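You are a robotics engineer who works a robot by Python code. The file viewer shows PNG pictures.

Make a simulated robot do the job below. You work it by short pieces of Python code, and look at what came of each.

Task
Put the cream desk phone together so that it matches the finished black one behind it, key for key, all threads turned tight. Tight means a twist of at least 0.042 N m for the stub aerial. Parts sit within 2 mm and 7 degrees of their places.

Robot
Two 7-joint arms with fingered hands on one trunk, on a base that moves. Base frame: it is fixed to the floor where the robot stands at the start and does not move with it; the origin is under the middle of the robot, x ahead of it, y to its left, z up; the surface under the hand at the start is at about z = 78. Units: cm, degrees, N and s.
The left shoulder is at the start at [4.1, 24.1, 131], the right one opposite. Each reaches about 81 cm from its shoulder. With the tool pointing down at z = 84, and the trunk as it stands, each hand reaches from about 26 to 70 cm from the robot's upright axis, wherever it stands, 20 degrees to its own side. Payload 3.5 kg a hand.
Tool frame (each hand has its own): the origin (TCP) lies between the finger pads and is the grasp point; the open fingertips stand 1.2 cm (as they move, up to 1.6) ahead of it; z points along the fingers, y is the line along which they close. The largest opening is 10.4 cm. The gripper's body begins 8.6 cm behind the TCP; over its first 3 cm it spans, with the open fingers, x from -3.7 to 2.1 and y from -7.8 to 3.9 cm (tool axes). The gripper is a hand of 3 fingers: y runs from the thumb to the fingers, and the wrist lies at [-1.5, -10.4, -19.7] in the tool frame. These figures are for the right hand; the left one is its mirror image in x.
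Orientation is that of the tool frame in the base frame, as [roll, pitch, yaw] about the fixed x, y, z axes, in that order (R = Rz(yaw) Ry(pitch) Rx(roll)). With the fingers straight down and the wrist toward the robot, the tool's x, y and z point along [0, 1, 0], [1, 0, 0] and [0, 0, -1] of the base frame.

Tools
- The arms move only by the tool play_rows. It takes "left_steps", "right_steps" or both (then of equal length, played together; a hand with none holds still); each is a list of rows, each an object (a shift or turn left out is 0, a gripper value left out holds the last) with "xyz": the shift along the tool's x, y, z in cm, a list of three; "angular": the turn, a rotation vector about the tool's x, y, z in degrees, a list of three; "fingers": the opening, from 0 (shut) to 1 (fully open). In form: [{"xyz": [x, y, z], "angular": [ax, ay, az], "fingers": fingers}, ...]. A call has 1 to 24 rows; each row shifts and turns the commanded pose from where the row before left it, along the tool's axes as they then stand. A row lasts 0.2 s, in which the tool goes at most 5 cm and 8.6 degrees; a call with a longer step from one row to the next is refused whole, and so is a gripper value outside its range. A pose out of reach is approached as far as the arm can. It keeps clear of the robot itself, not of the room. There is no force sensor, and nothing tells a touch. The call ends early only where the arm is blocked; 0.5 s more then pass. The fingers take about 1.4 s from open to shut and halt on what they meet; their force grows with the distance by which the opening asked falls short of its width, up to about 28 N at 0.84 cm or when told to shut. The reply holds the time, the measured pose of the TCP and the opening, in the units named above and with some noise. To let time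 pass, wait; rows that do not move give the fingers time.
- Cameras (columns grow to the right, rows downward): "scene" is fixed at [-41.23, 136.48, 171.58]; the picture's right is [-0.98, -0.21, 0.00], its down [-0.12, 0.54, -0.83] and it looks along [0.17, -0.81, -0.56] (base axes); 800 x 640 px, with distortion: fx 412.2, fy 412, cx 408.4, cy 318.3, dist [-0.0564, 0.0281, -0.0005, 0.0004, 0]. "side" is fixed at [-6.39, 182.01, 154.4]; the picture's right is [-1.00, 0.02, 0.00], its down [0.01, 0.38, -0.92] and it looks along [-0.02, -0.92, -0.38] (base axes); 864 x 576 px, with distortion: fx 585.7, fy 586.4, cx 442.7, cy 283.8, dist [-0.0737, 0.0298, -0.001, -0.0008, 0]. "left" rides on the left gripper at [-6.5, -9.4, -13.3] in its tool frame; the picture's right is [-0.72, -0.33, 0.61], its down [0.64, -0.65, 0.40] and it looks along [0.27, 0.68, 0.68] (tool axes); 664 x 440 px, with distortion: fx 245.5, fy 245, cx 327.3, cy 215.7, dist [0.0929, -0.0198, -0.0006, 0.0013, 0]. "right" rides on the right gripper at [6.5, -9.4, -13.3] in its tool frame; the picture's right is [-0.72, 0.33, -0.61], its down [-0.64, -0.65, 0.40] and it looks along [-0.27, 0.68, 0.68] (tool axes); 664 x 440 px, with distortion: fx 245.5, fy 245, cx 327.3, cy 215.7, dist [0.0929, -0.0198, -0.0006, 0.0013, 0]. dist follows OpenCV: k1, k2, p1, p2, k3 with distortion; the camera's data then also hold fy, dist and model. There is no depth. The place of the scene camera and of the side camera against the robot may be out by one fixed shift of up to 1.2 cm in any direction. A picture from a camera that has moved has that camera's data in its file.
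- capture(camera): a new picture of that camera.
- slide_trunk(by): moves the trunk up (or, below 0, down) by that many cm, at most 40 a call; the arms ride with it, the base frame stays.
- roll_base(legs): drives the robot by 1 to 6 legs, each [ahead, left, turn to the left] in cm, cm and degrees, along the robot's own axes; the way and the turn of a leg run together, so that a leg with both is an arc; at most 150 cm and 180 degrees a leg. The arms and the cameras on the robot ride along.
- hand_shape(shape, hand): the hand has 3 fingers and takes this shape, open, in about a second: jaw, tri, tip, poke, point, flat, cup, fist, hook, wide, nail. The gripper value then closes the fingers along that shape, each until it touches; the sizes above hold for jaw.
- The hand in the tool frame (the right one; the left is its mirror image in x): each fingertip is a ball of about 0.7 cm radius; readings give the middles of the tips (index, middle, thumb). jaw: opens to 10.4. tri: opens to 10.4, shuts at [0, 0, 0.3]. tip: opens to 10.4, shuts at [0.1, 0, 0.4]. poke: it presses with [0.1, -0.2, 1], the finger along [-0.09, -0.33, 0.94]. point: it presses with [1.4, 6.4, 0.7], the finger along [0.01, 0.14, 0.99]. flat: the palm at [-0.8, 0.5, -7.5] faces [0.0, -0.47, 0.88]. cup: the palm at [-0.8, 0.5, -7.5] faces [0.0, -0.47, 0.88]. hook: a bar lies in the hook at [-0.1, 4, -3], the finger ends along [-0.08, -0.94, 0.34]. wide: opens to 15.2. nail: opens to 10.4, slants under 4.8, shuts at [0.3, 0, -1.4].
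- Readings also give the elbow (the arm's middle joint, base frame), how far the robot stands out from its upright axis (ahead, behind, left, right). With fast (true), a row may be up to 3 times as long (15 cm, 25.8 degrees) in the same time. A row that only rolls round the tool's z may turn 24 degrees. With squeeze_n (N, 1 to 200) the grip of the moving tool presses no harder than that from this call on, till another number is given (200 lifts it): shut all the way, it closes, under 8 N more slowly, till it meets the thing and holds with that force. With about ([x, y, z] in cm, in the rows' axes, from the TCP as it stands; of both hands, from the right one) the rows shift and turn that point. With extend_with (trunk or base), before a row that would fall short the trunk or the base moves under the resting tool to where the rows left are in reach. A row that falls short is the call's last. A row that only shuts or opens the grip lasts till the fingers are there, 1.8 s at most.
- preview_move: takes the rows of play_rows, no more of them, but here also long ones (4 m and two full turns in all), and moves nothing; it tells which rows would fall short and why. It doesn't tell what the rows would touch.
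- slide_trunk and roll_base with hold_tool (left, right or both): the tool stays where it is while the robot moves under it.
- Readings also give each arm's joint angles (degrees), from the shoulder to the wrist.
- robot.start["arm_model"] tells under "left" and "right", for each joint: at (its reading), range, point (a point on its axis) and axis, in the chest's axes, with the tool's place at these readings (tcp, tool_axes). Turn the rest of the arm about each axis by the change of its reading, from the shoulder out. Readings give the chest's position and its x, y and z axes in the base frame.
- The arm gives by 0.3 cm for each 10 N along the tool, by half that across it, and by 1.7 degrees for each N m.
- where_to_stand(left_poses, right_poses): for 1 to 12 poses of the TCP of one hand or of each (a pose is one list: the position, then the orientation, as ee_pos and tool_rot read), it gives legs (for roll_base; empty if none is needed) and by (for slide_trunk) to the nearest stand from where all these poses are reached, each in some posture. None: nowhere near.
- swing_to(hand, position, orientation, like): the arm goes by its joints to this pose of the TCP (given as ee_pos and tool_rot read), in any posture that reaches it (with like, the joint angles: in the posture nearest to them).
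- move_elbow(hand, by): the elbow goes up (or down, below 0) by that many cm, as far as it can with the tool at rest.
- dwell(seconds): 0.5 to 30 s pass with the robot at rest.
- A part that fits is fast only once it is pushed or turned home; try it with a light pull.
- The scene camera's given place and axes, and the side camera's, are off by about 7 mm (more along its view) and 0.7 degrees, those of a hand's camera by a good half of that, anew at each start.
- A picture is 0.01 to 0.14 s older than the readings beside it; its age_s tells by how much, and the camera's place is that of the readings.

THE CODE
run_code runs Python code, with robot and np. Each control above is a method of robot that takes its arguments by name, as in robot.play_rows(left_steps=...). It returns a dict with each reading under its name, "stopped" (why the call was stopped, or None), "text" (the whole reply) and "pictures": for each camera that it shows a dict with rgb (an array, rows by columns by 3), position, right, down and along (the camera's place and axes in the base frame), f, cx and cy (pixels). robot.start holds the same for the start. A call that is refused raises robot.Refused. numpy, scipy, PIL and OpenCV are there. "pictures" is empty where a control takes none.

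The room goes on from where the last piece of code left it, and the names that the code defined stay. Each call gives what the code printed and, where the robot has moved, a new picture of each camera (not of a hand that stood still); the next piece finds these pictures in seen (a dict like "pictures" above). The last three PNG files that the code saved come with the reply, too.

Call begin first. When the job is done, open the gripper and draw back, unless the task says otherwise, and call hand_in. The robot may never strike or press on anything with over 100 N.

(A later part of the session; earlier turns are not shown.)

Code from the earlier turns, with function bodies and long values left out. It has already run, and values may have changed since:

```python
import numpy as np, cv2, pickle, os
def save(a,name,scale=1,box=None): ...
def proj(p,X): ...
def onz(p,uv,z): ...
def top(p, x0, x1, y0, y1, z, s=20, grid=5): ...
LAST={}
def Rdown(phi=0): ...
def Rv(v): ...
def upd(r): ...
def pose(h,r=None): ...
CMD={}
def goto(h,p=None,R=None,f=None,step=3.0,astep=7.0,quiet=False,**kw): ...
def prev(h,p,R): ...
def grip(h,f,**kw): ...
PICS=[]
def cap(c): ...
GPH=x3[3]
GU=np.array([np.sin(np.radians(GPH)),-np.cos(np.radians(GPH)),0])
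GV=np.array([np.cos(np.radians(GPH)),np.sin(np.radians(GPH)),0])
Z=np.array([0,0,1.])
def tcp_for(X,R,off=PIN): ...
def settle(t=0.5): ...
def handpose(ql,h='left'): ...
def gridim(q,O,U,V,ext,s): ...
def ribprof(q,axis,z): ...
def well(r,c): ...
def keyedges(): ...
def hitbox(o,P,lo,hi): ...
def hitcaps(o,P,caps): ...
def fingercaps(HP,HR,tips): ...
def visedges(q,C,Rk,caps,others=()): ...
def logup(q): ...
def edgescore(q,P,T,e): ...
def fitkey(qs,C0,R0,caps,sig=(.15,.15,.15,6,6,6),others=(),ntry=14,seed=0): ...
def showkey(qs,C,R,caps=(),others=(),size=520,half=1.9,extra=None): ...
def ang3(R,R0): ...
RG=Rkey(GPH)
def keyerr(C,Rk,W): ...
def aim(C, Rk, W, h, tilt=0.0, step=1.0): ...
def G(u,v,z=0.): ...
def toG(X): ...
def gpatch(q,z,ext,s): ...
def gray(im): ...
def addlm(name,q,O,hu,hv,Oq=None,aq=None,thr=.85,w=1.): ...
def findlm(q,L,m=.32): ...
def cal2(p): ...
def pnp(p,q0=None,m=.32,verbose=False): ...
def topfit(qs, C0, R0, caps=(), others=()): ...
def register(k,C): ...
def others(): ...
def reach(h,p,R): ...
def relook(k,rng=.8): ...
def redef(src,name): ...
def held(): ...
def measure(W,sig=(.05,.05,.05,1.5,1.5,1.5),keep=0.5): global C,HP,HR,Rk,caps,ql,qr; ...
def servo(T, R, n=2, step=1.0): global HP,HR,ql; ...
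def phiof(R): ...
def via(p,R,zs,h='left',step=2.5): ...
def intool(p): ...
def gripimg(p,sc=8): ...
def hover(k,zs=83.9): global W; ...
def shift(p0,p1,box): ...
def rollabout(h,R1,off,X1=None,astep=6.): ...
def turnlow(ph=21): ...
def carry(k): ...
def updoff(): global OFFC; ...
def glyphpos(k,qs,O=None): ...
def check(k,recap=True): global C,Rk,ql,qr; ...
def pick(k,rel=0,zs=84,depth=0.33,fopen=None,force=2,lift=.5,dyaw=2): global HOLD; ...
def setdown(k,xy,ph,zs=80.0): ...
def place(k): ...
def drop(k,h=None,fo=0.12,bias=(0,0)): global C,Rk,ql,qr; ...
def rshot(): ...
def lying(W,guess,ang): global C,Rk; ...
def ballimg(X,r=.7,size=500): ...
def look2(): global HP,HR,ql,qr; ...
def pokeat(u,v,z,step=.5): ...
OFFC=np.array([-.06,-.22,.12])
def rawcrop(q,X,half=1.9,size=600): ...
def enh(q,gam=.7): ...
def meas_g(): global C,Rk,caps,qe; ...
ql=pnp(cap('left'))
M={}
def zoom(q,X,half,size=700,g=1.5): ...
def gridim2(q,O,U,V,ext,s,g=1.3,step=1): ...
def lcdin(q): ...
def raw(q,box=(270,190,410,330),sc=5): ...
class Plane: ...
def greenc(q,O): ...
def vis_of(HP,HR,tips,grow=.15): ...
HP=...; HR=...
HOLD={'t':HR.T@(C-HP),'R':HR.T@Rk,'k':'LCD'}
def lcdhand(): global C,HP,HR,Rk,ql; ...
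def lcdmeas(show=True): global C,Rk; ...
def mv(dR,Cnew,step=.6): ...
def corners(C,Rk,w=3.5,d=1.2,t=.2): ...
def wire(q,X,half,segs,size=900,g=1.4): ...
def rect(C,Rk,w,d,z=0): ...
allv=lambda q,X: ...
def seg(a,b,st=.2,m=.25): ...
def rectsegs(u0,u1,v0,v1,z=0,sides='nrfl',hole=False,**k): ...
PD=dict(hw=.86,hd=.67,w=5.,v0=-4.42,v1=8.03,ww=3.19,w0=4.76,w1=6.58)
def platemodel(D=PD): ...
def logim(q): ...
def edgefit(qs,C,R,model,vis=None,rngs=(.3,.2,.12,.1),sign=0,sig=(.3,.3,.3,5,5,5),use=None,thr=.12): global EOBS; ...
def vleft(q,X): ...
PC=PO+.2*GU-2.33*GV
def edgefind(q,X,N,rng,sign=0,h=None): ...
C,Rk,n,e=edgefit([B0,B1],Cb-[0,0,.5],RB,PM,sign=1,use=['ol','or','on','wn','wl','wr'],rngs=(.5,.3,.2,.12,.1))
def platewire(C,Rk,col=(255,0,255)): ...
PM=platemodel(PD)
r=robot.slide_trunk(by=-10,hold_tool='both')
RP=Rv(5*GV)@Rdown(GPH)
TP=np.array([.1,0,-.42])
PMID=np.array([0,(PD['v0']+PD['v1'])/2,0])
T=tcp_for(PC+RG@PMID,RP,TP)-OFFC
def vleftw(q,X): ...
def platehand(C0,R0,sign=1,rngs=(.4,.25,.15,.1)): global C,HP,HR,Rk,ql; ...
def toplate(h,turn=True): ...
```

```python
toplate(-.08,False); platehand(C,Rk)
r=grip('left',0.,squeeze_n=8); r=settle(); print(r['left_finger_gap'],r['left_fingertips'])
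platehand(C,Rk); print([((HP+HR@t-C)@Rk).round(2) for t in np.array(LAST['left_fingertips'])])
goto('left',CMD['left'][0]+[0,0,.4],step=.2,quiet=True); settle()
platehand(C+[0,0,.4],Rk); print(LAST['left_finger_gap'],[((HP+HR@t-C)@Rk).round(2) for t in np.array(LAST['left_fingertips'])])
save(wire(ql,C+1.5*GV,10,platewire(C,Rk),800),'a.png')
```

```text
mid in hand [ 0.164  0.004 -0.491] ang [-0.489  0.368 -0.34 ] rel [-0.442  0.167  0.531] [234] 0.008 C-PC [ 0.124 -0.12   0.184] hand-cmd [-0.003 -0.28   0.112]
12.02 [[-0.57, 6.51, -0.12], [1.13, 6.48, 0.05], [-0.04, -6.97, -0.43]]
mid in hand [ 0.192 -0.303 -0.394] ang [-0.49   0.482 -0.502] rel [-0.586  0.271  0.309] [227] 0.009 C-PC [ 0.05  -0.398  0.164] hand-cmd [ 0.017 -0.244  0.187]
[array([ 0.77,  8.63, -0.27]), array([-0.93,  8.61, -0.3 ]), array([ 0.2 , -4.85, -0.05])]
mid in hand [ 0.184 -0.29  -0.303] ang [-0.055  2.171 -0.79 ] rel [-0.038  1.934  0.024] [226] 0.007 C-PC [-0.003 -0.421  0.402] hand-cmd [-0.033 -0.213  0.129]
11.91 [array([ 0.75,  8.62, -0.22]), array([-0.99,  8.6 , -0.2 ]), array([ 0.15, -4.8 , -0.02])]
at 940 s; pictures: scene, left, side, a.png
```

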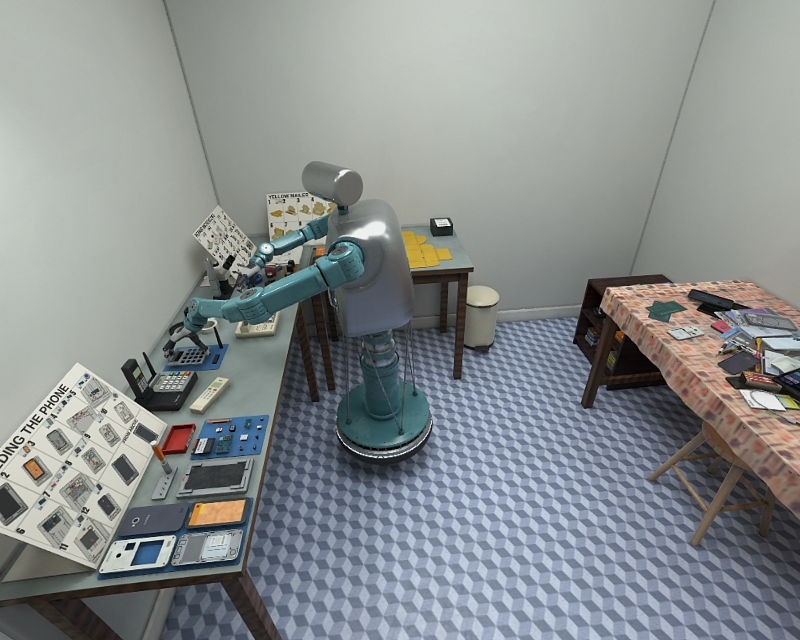

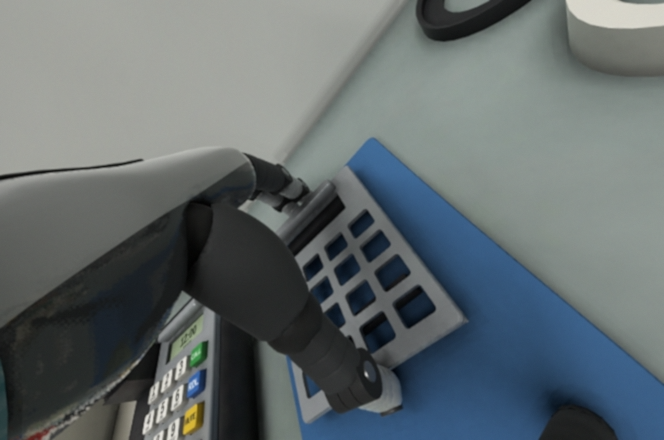

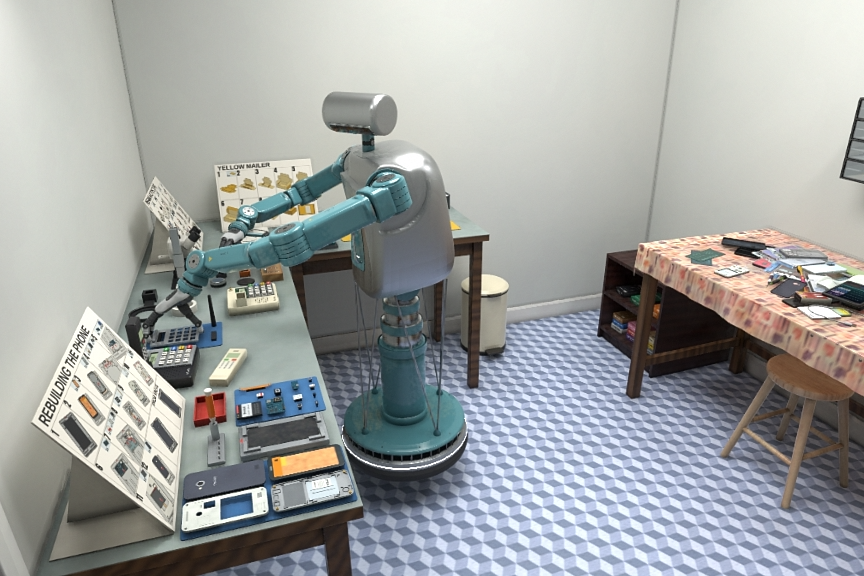

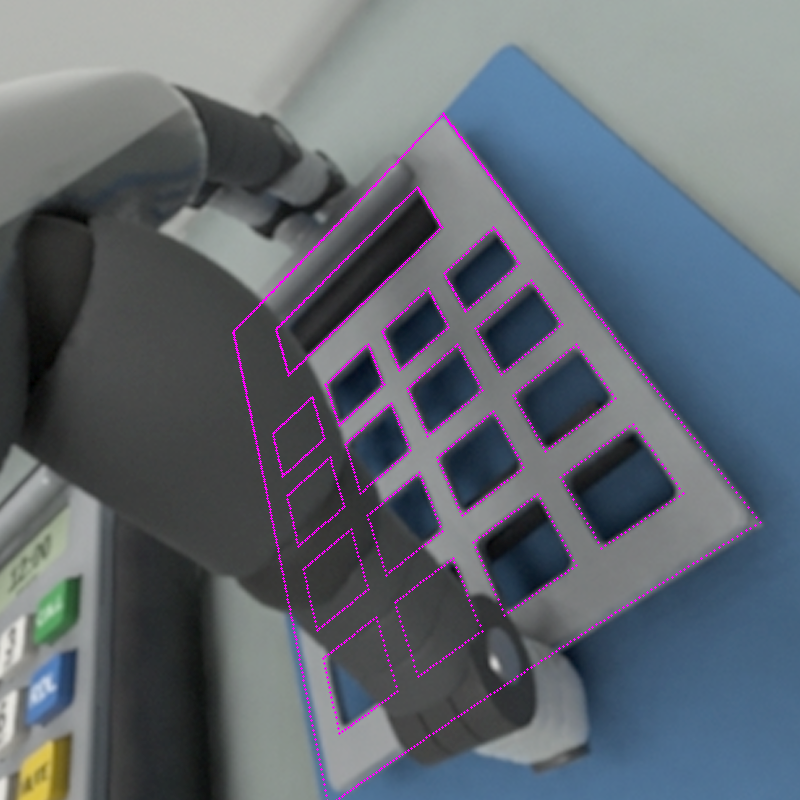

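```python
def vleftw(q,X):
    uv=proj(q,X); return (uv[:,0]>318)&(uv[:,0]-318>(uv[:,1]-262)*.72)&~((uv[:,1]>335)&(uv[:,0]<405))
def inhand():
    platehand(CMD['left'][0]+OFFC+CMD['left'][1]@HOLD['t'],CMD['left'][1]@HOLD['R'],rngs=(.35,.25,.15,.1))
    HOLD['t']=HR.T@(C-HP); HOLD['R']=HR.T@Rk
    print('   gap',LAST['left_finger_gap'],[((HP+HR@t-C)@Rk).round(2) for t in np.array(LAST['left_fingertips'])])
HOLD={'t':HR.T@(C-HP),'R':HR.T@Rk,'k':'plate'}
goto('left',CMD['left'][0]+[0,0,.6],step=.3,quiet=True); settle(); inhand()
settle(3); inhand()
```

```text
mid in hand [ 0.16  -0.58  -0.054] ang [ 1.306  2.48  -0.519] rel [1.25  2.281 0.321] [218] 0.006 C-PC [ 0.017 -0.723  0.693] hand-cmd [-0.039 -0.232  0.115]
   gap 11.57 [array([ 0.64,  8.51, -0.35]), array([-0.89,  8.4 , -0.31]), array([ 0.11, -4.13,  0.26])]
mid in hand [ 0.145 -0.556  0.641] ang [ 1.717 -2.234 -1.462] rel [ 1.622 -2.416 -0.617] [125] 0.009 C-PC [-0.02  -0.597  0.137] hand-cmd [ 0.067 -0.238  0.267]
   gap 9.0 [array([ 0.6 ,  7.47, -0.02]), array([-1.01,  7.49,  0.26]), array([ 0.24, -2.97,  0.5 ])]
at 945 s; pictures: scene, left, side
```

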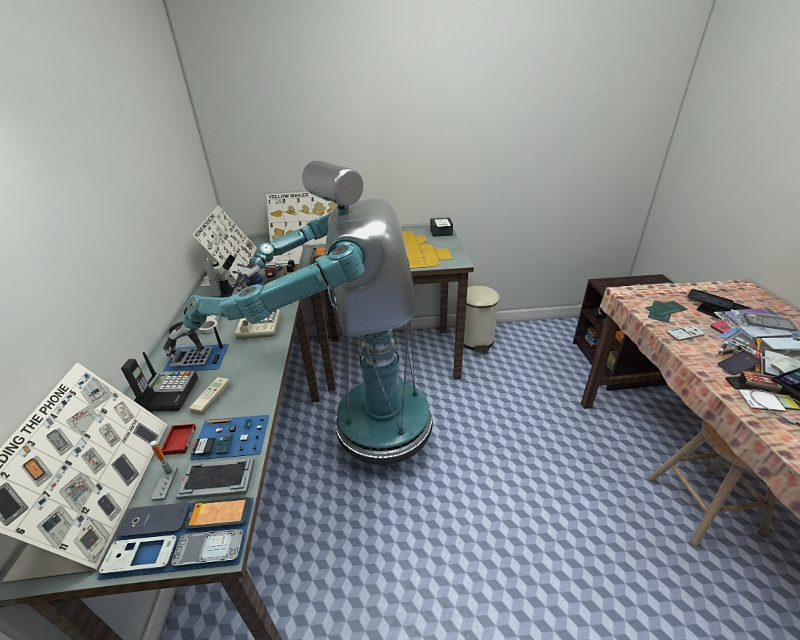

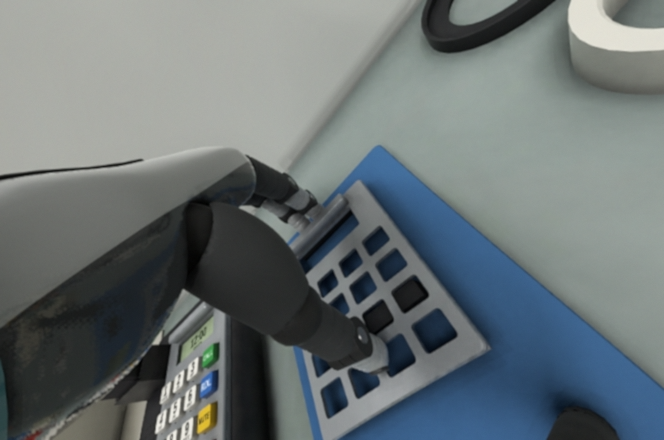

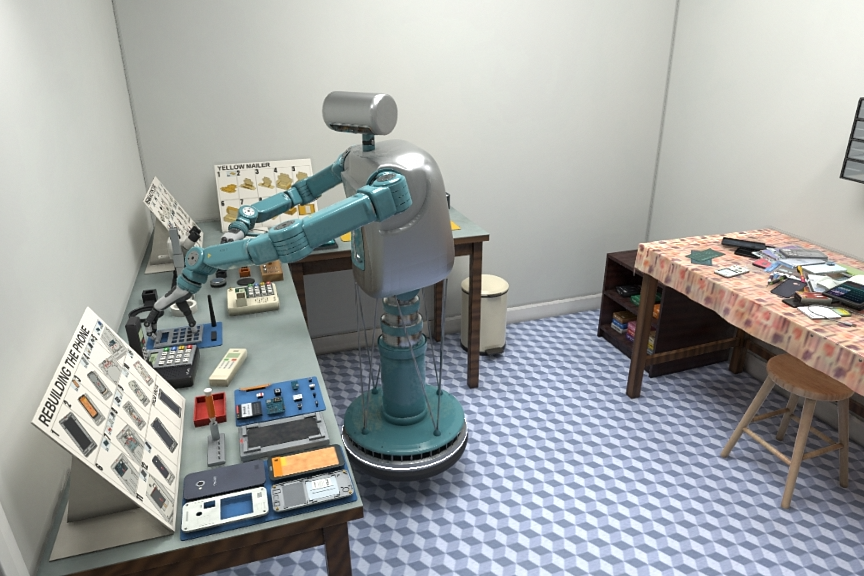

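```python
goto('left',CMD['left'][0]+[0,0,.5],f=.63,step=.25,quiet=True); settle()
print(LAST['left_finger_gap'],LAST['left_fingertips'])
goto('left',CMD['left'][0]+[0,0,3.5],step=.7,quiet=True); settle()
ql=cal2(cap('left')); HP,HR=handpose(ql)
save(gridim2(ql,PC,GU,GV,(-7,7,-9,9),45),'a.png')
```

```text
9.54 [[-0.66, 5.32, 0.36], [1.02, 5.53, 0.45], [0.0, -5.47, 0.37]]
at 948 s; pictures: scene, left, side, a.png
```

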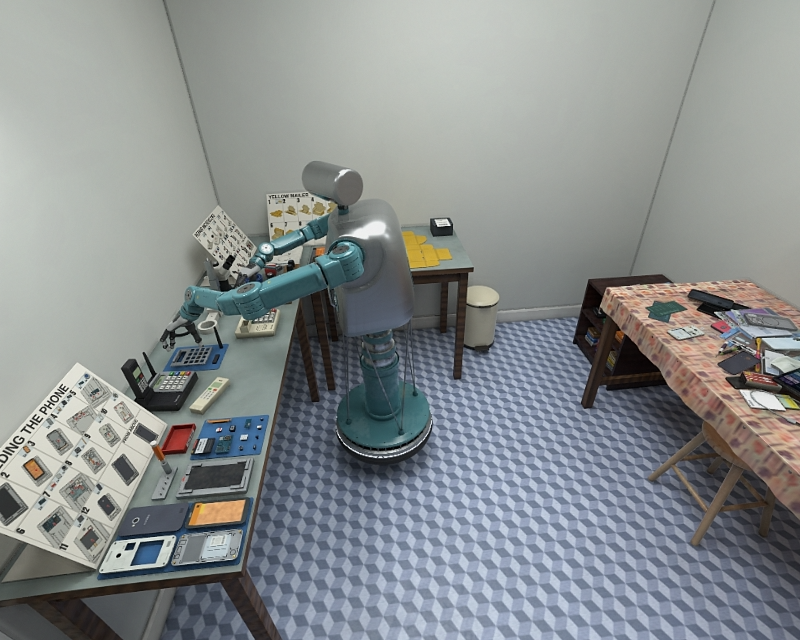

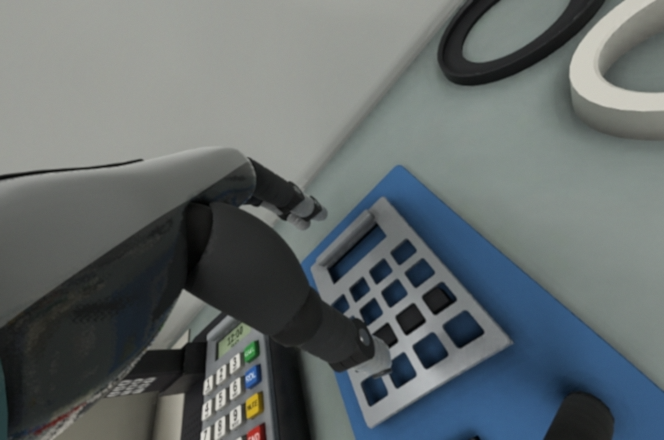

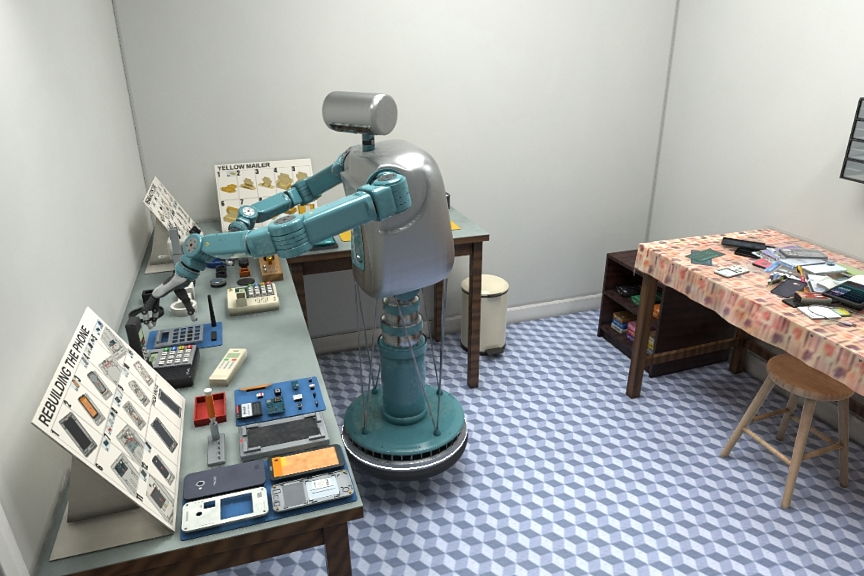

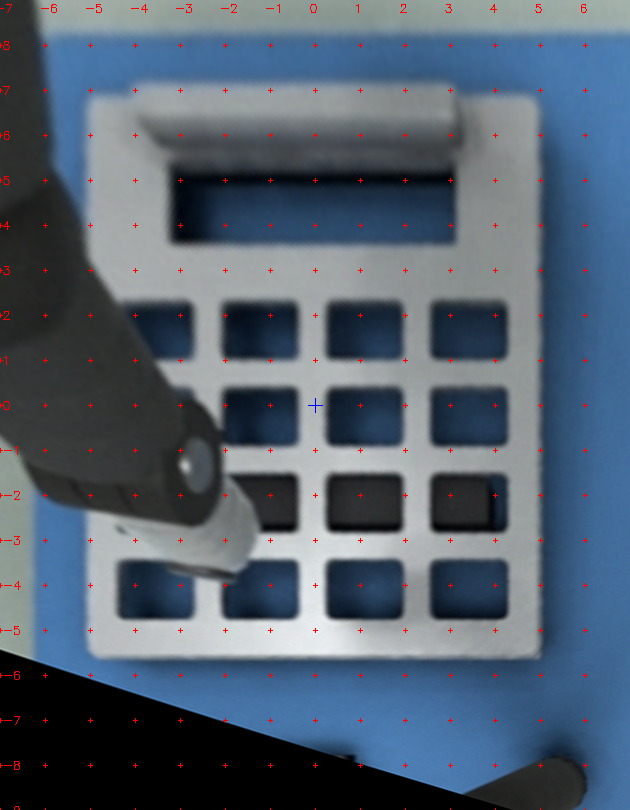

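```python
goto('left',CMD['left'][0]+[0,0,1.5]+3*GV,Rdown(GPH),step=1.5,quiet=True)
print(prev('left',PC+6*GV+[0,0,1],Rdown(GPH)))
r=robot.hand_shape(shape='jaw',hand='left'); upd(r); settle()
for f in (.3,.18,.12,.06):
    grip('left',f); r=settle(); print(f,r['left_finger_gap'],r['left_fingertips'])
def vleftw(q,X):
    uv=proj(q,X); return (uv[:,0]>345)
PMID=np.array([0,7.22,0]); RP=Rdown(GPH)
platehand(PC-1.2*GV,RG)
save(wire(ql,C+1.5*GV,10,platewire(C,Rk),800),'a.png')
```

```text
every row is in reach
left fingertips at the last pose, as now bent (base frame): [[73.1, 40.1, 80.0], [73.0, 41.8, 80.2], [62.8, 37.4, 80.2]]
0.3 3.29 [[-0.62, 2.27, 0.4], [1.1, 2.26, 0.41], [-0.03, -2.29, 0.21]]
0.18 1.73 [[-0.68, 1.66, 0.43], [1.14, 1.76, 0.42], [0.09, -1.71, 0.25]]
0.12 1.18 [[-0.65, 1.29, 0.41], [1.15, 1.33, 0.43], [0.05, -1.54, 0.32]]
0.06 0.62 [[-0.65, 1.0, 0.42], [1.08, 1.12, 0.46], [0.04, -1.09, 0.29]]
mid in hand [0.342 1.356 6.147] ang [-0.271 -0.232  0.062] rel [-0.269 -0.416  0.458] [365] 0.007 C-PC [-0.053 -1.215  0.079] hand-cmd [-0.037 -0.33   0.138]
at 958 s; pictures: scene, left, side, a.png
```

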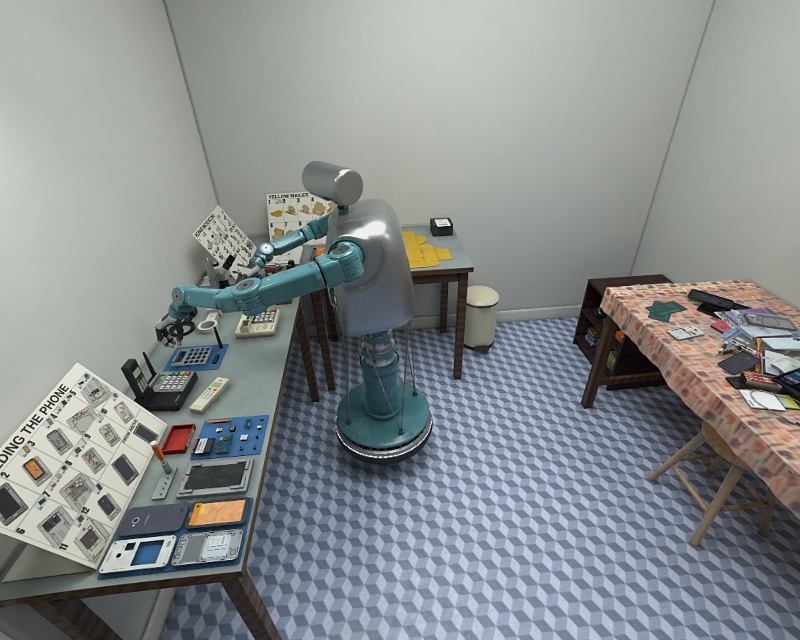

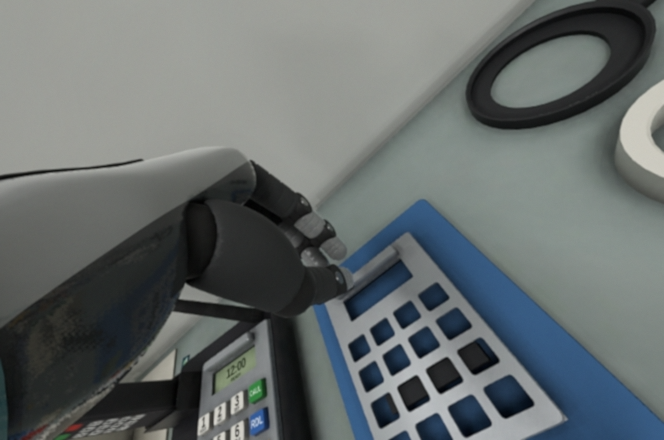

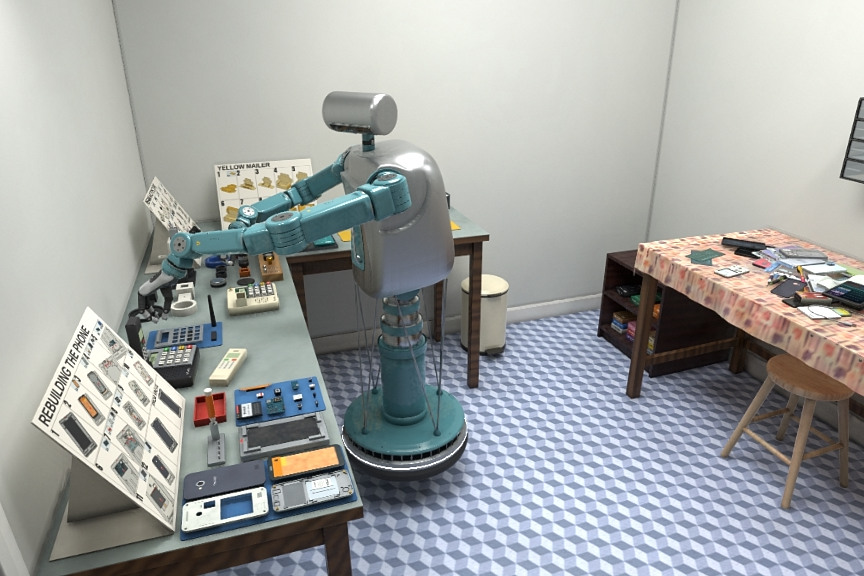

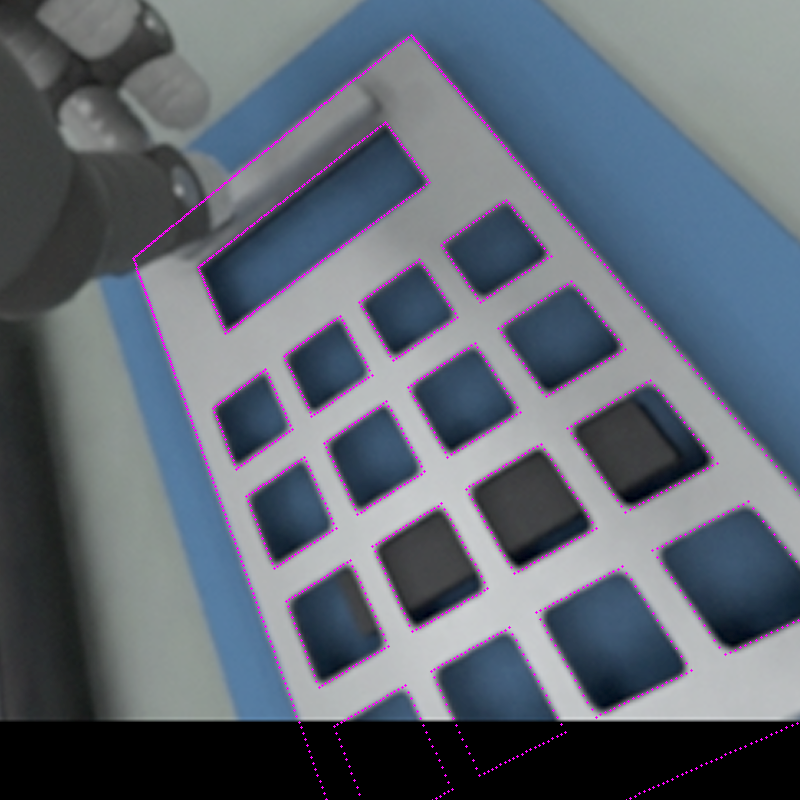

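```python
RP=Rv(2*GU)@Rdown(GPH); TP=np.array([.15,0,.96])
grip('left',.14)
def toplate(h):
    P0,R0=CMD['left']; Rw=Rk@RG.T@RP; dR=Rv(Z*ang3(Rk,RG)[2])@RP@HR.T
    want=C+Rk@PMID+[0,0,h]-dR@HR@TP
    goto('left',P0+(want-HP),dR@R0,step=1,quiet=True); settle()
def tipsrel(): print('   gap',LAST['left_finger_gap'],[((HP+HR@t-C)@Rk).round(2) for t in np.array(LAST['left_fingertips'])])
toplate(2.2); platehand(C,Rk); tipsrel()
toplate(.8); platehand(C,Rk); tipsrel()
save(wire(ql,C+4.5*GV,7,platewire(C,Rk),800),'a.png')
```

```text
mid in hand [ 0.061 -0.154  3.128] ang [-0.513  0.045  0.095] rel [-0.352  0.016  0.145] [258] 0.006 C-PC [-0.038 -1.275  0.093] hand-cmd [-0.035 -0.248  0.092]
   gap 1.48 [array([0.62, 8.64, 2.73]), array([-1.01,  8.76,  2.75]), array([0.03, 5.84, 2.77])]
mid in hand [ 0.095 -0.092  1.844] ang [-0.73   0.057  0.027] rel [-0.934  0.023 -0.318] [231] 0.007 C-PC [-0.021 -1.315  0.089] hand-cmd [-0.03  -0.216  0.147]
   gap 1.48 [array([0.65, 8.62, 1.46]), array([-0.98,  8.73,  1.48]), array([0.07, 5.81, 1.47])]
at 962 s; pictures: scene, left, side, a.png
```

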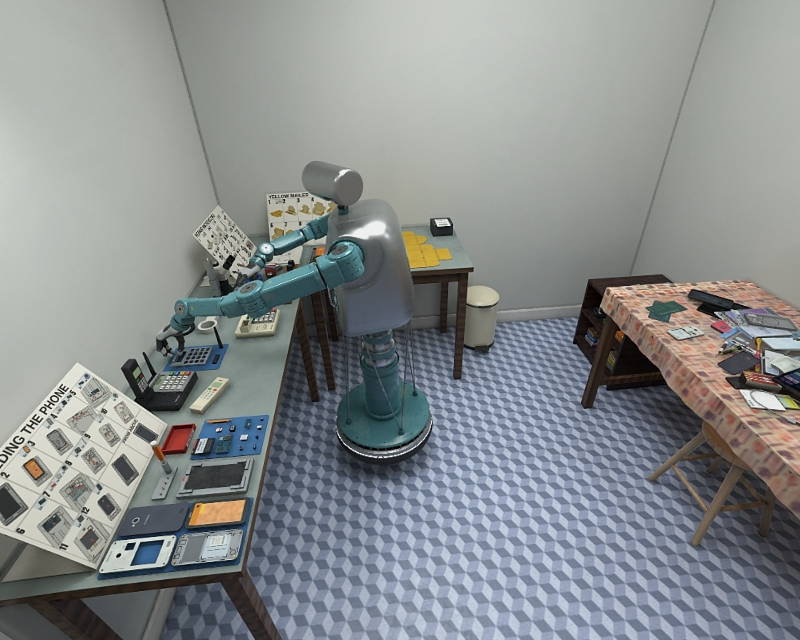

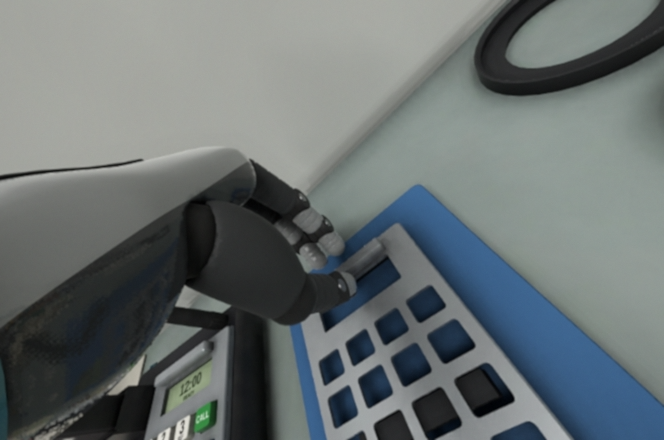

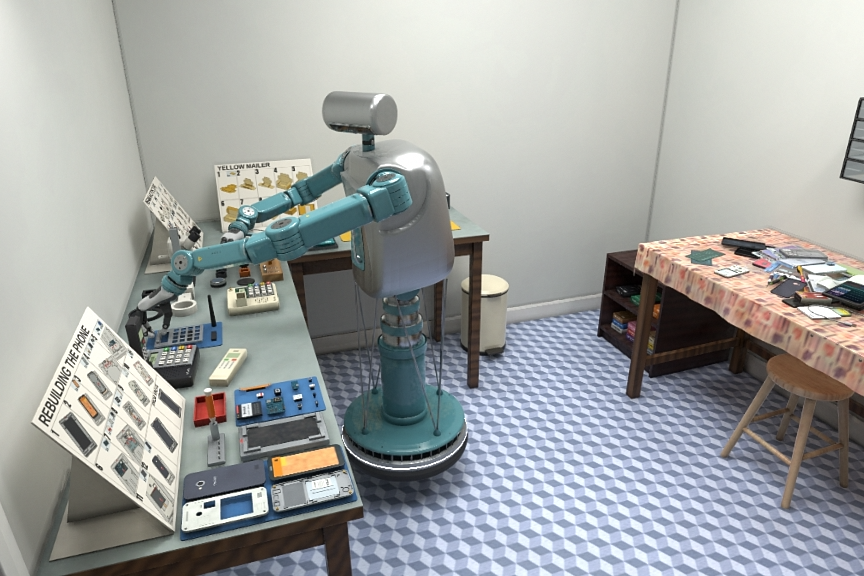

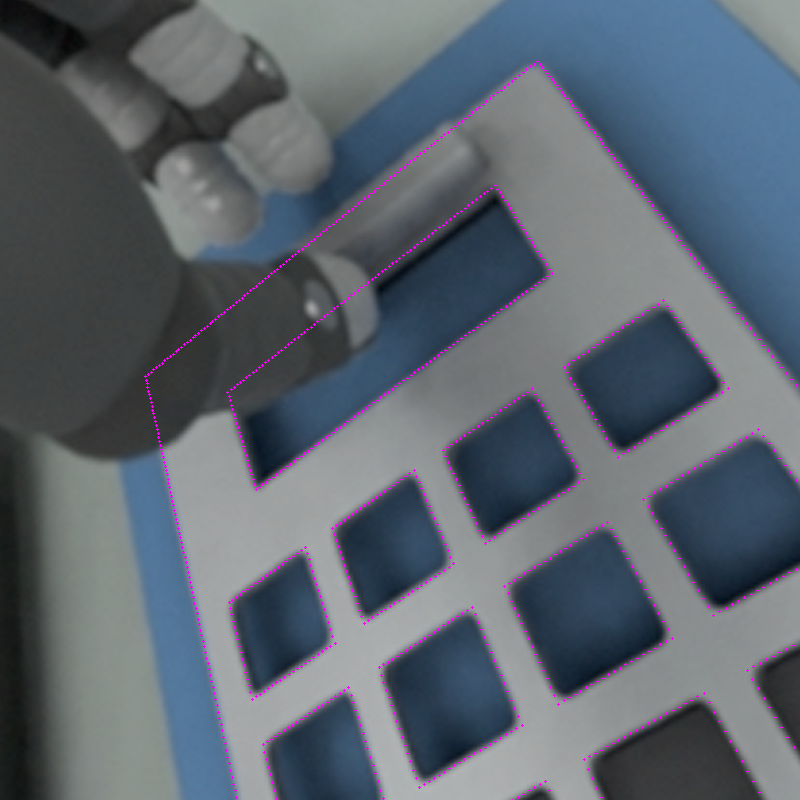

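```python
P0,R0=CMD['left']; goto('left',P0+[0,0,-.92]-.02*GV,R0,step=.5,quiet=True); settle(); platehand(C,Rk); tipsrel()
r=grip('left',0.,squeeze_n=15); settle(); platehand(C,Rk); tipsrel()
goto('left',CMD['left'][0]+[0,0,.35],step=.2,quiet=True); settle(); platehand(C+[0,0,.2],Rk); tipsrel()
settle(2); platehand(C,Rk); tipsrel()
save(wire(ql,C+4.5*GV,7,platewire(C,Rk),800),'a.png')
```

```text
mid in hand [ 0.141 -0.053  0.883] ang [-0.805  0.06   0.144] rel [-1.017  0.065 -0.242] [209] 0.007 C-PC [-0.028 -1.293  0.16 ] hand-cmd [ 0.015 -0.226  0.166]
   gap 1.48 [array([0.69, 8.63, 0.5 ]), array([-0.94,  8.74,  0.52]), array([0.12, 5.82, 0.51])]
mid in hand [ 0.138 -0.127  0.941] ang [-4.686  0.258  0.251] rel [-4.966  0.356 -0.075] [203] 0.009 C-PC [ 0.025 -1.353  0.62 ] hand-cmd [ 0.012 -0.262  0.199]
   gap 0.51 [array([0.83, 8.01, 0.64]), array([-0.98,  8.29,  0.71]), array([0.17, 6.29, 0.58])]
mid in hand [ 0.112 -0.091  0.965] ang [-5.926  0.287  0.256] rel [-6.158  0.37  -0.086] [205] 0.009 C-PC [ 0.044 -1.296  1.002] hand-cmd [ 0.016 -0.253  0.099]
   gap 0.35 [array([0.81, 7.95, 0.67]), array([-1.  ,  8.23,  0.75]), array([0.12, 6.32, 0.54])]
mid in hand [ 0.155 -0.127  0.926] ang [-7.564  0.281  0.278] rel [-7.822  0.319 -0.023] [198] 0.009 C-PC [ 0.001 -1.311  1.254] hand-cmd [ 0.014 -0.25   0.107]
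   gap 0.43 [array([0.64, 8.04, 0.67]), array([-0.96,  8.25,  0.75]), array([0.14, 6.4 , 0.58])]
at 968 s; pictures: scene, left, side, a.png
```

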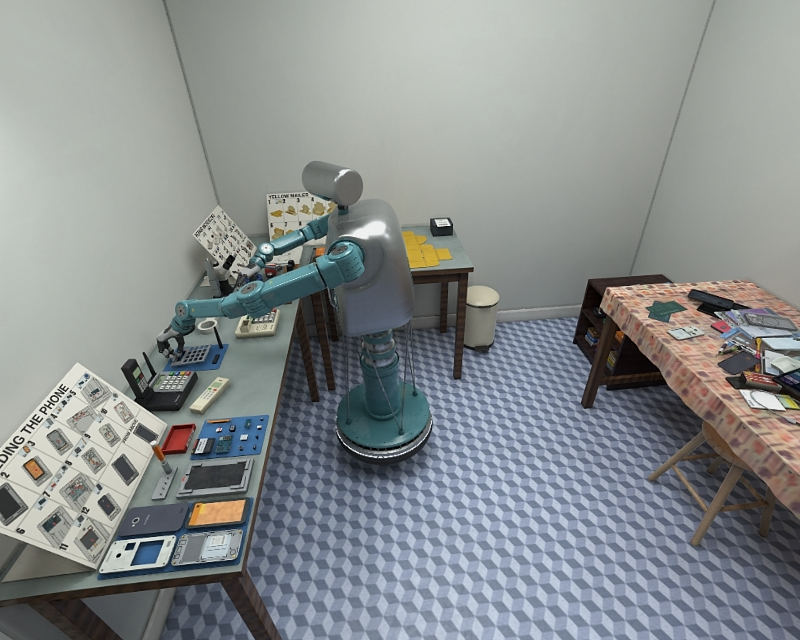

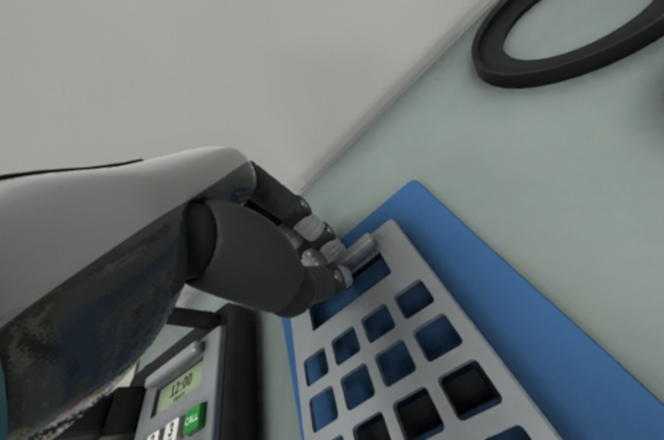

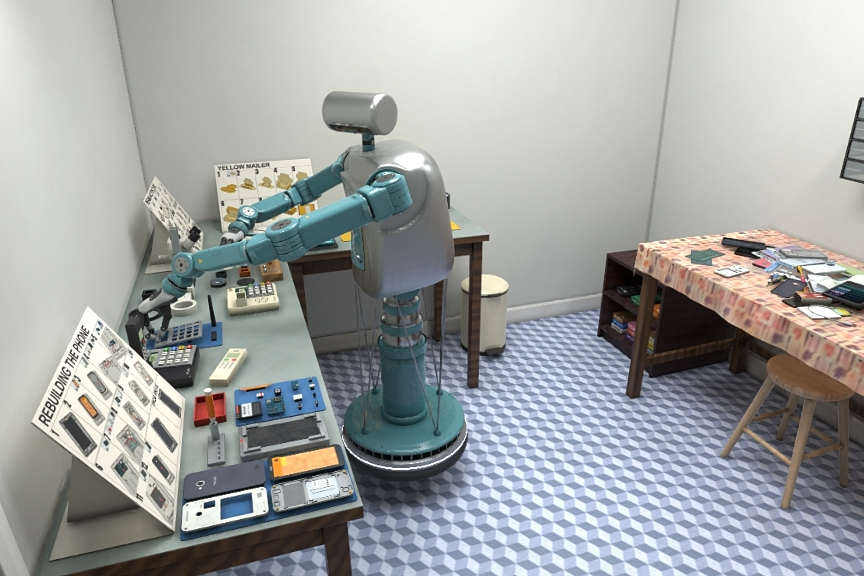

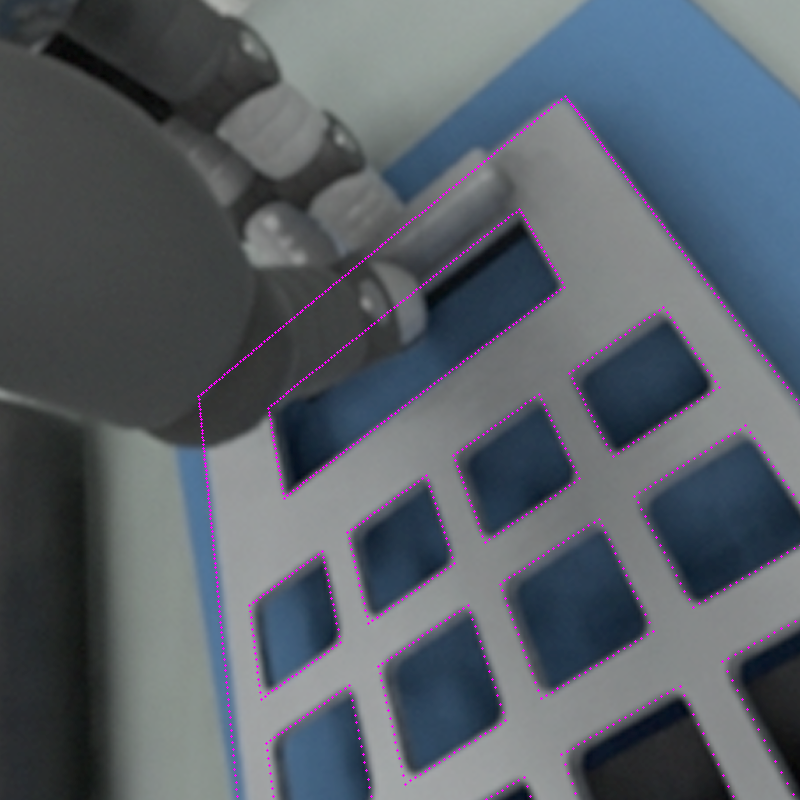

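```python
for i in range(3):
    settle(2); platehand(C,Rk); tipsrel()
```

```text
mid in hand [ 0.16  -0.115  0.932] ang [-7.146  0.402  0.42 ] rel [-7.414  0.444  0.109] [200] 0.009 C-PC [ 0.035 -1.307  1.229] hand-cmd [ 0.018 -0.27   0.14 ]
   gap 0.44 [array([0.65, 8.03, 0.67]), array([-0.95,  8.25,  0.74]), array([0.14, 6.39, 0.59])]
mid in hand [ 0.16  -0.116  0.937] ang [-7.007  0.473  0.415] rel [-7.273  0.513  0.104] [200] 0.008 C-PC [ 0.036 -1.311  1.206] hand-cmd [ 0.018 -0.272  0.141]
   gap 0.43 [array([0.65, 8.03, 0.67]), array([-0.95,  8.25,  0.74]), array([0.14, 6.39, 0.6 ])]
mid in hand [ 0.163 -0.139  0.936] ang [-6.149  0.253  0.186] rel [-6.417  0.264 -0.122] [200] 0.009 C-PC [-0.    -1.346  1.099] hand-cmd [ 0.017 -0.269  0.14 ]
   gap 0.47 [array([0.65, 8.06, 0.66]), array([-0.95,  8.28,  0.73]), array([0.11, 6.31, 0.6 ])]
at 974 s; pictures: scene, side
```

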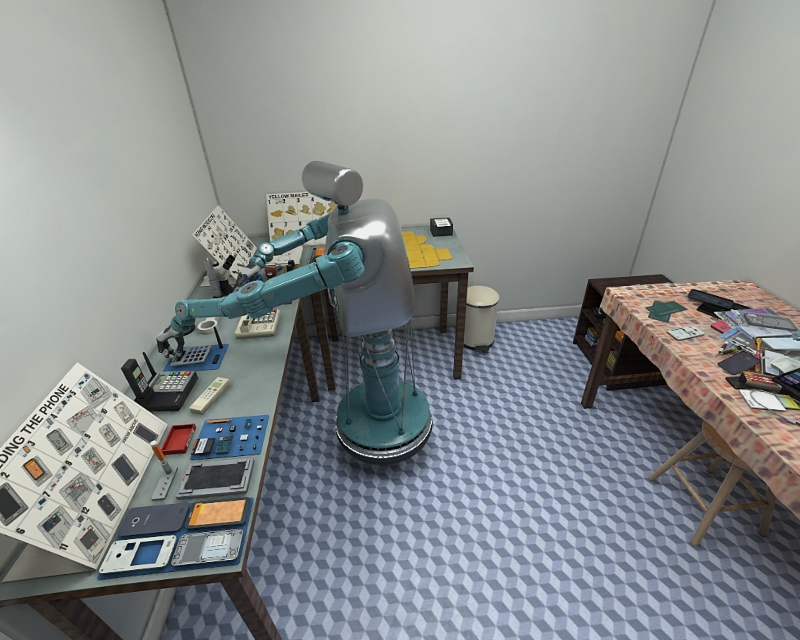

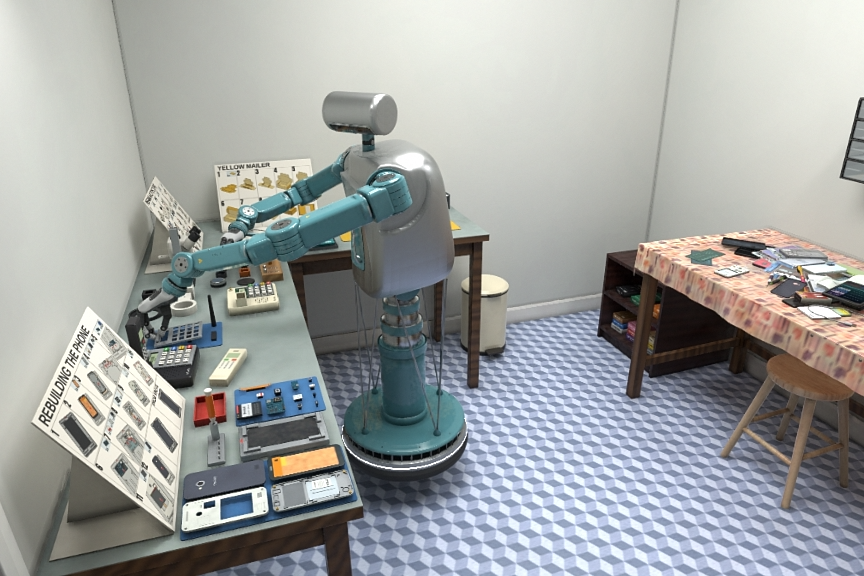

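```python
HOLD={'t':HR.T@(C-HP),'R':HR.T@Rk,'k':'plate'}
goto('left',CMD['left'][0]+[0,0,1.2],step=.4,quiet=True); settle(); inhand()
rollabout('left',Rv(-(ang3(Rk,RG)[0]+.5)*GU)@CMD['left'][1],HR.T@(C+Rk@PMID-HP),astep=2); settle(); inhand()
settle(3); inhand()
R=CMD['left'][1]
for X in (G(-8.5,22,4.2),G(-8.5,0,4.2),G(0,0,2.5),G(0,0,.5)): print(prev('left',X-R@HOLD['t'],R)[:60] if isinstance(prev('left',X-R@HOLD['t'],R),str) else '')
```

```text
mid in hand [ 0.139 -0.153  0.924] ang [-6.578 -0.319  0.387] rel [-6.77  -0.259  0.042] [200] 0.008 C-PC [ 0.03  -1.389  2.341] hand-cmd [-0.02  -0.265  0.117]
   gap 0.47 [array([0.63, 8.07, 0.65]), array([-0.97,  8.29,  0.74]), array([0.09, 6.32, 0.58])]
left at [67.95 39.2  81.86] err [ 0.029 -0.333  0.147] gap 0.47 t 976.3
mid in hand [ 0.143 -0.149  0.936] ang [-0.594 -0.29   0.245] rel [-6.87  -0.17   0.158] [200] 0.007 C-PC [ 0.02  -1.403  1.574] hand-cmd [ 0.008 -0.266  0.114]
   gap 0.47 [array([0.64, 8.06, 0.67]), array([-0.96,  8.29,  0.75]), array([0.09, 6.31, 0.6 ])]
mid in hand [ 0.218 -0.184  0.982] ang [2.239 0.295 0.972] rel [-4.037  0.446  0.851] [205] 0.009 C-PC [ 0.038 -1.422  1.168] hand-cmd [ 0.011 -0.268  0.118]
   gap 0.43 [array([0.78, 8.  , 0.75]), array([-0.93,  8.23,  0.63]), array([0.11, 6.24, 0.62])]
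every row is in reach
left fingertips at the last pose, as n
every row is in reach
left fingertips at the last pose, as n
every row is in reach
left fingertips at the last pose, as n
every row is in reach
left fingertips at the last pose, as n
at 980 s; pictures: scene, left, side
```

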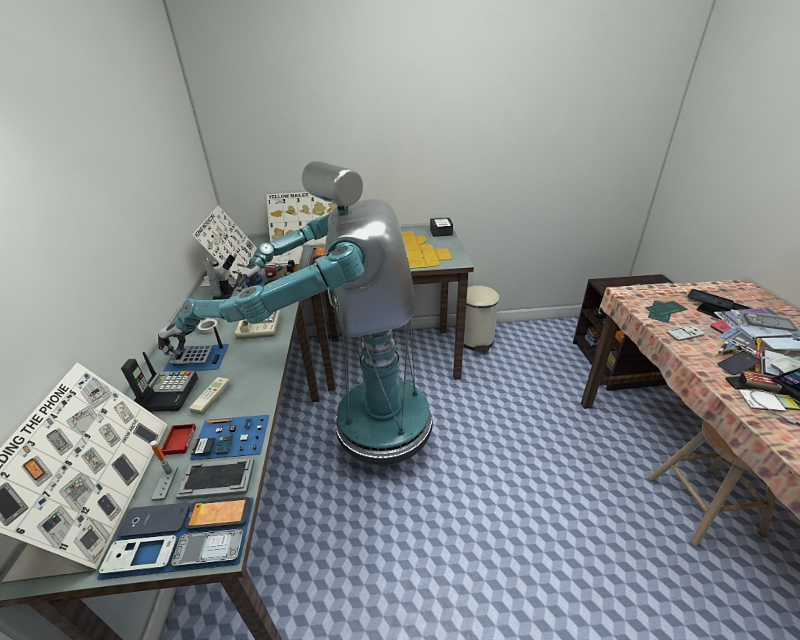

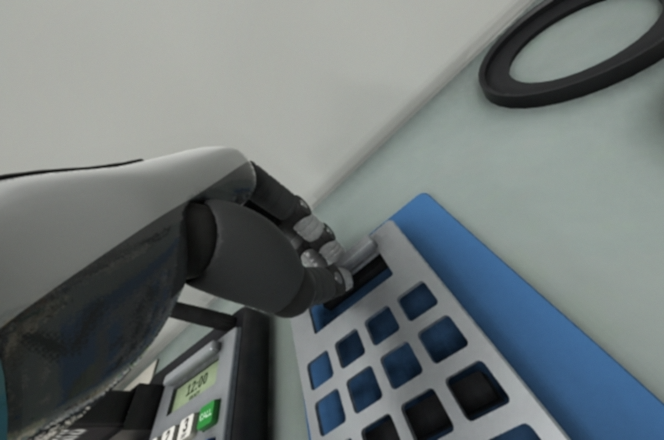

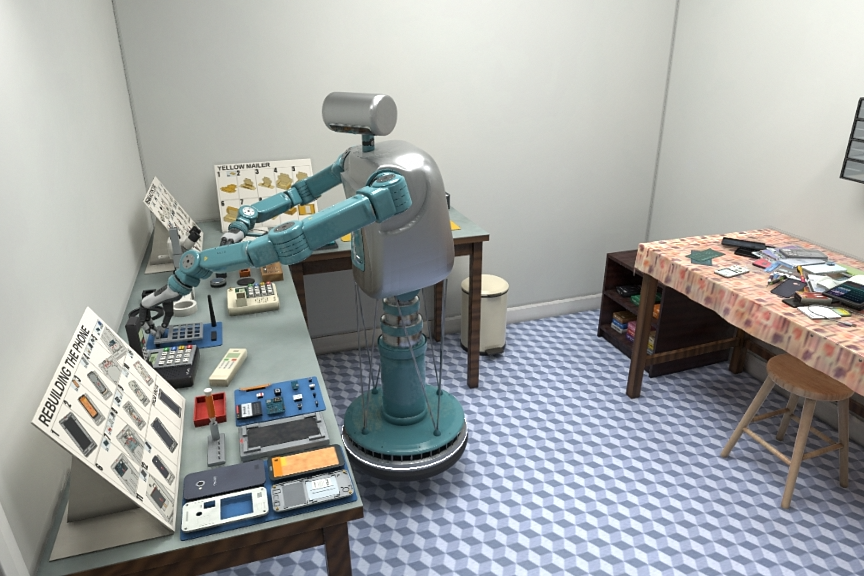

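```python
for i in range(4):
    settle(1.5); inhand()
```

```text
mid in hand [ 0.219 -0.184  0.981] ang [2.237 0.343 0.982] rel [-4.038  0.496  0.86 ] [205] 0.008 C-PC [ 0.038 -1.422  1.168] hand-cmd [ 0.012 -0.269  0.118]
   gap 0.43 [array([0.78, 8.  , 0.76]), array([-0.93,  8.23,  0.63]), array([0.11, 6.24, 0.62])]
mid in hand [ 0.231 -0.185  0.992] ang [1.665 1.218 0.666] rel [-4.609  1.354  0.496] [204] 0.008 C-PC [-0.015 -1.424  1.227] hand-cmd [ 0.012 -0.269  0.118]
   gap 0.35 [array([0.66, 8.07, 0.67]), array([-0.93,  8.22,  0.64]), array([0.12, 6.23, 0.63])]
mid in hand [ 0.23  -0.184  0.989] ang [1.703 1.267 0.66 ] rel [-4.571  1.402  0.488] [204] 0.008 C-PC [-0.015 -1.424  1.224] hand-cmd [ 0.012 -0.269  0.118]
   gap 0.35 [array([0.66, 8.07, 0.68]), array([-0.93,  8.22,  0.64]), array([0.12, 6.23, 0.63])]
mid in hand [ 0.23  -0.185  0.992] ang [1.65  1.282 0.66 ] rel [-4.625  1.417  0.488] [204] 0.008 C-PC [-0.015 -1.424  1.226] hand-cmd [ 0.012 -0.269  0.118]
   gap 0.35 [array([0.66, 8.07, 0.68]), array([-0.93,  8.22,  0.65]), array([0.12, 6.23, 0.63])]
at 986 s; pictures: scene, side
```

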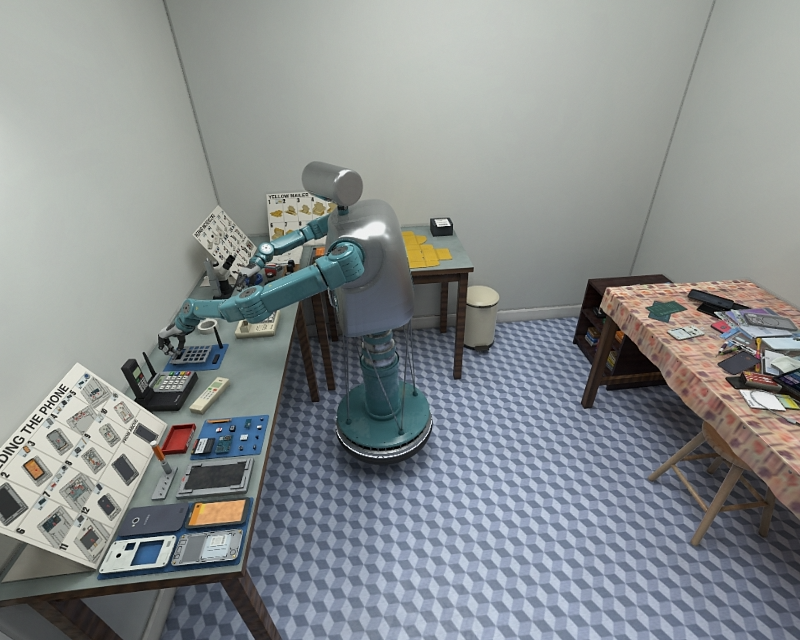

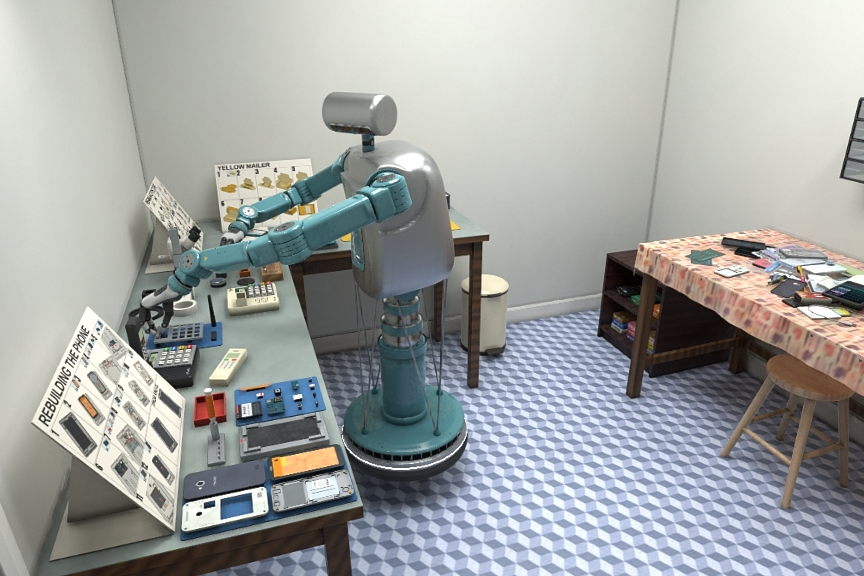

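```python
print('white ring edge',[toG(onz(M[1],np.array(uv,float),77.95)).round(1) for uv in [(590,52),(620,68)]],'black',[toG(onz(M[1],np.array(uv,float),77.95)).round(1) for uv in [(470,42),(500,42)]])
print('aerial',toG(np.array([56.05,30,88.2])),'plate',toG(C))
save(top(M[1],55,85,5,45,77.95,s=20,grid=5),'a.png')
```

```text
white ring edge [array([-4.5, 25.2, -3.1]), array([-5.1, 22.8, -3.1])] black [array([-5.4, 35.5, -3.1]), array([-4.9, 32.5, -3.1])]
aerial [-15.657  14.429   7.149] plate [-20.942  21.34   -0.445]
at 986 s; pictures: a.png
```

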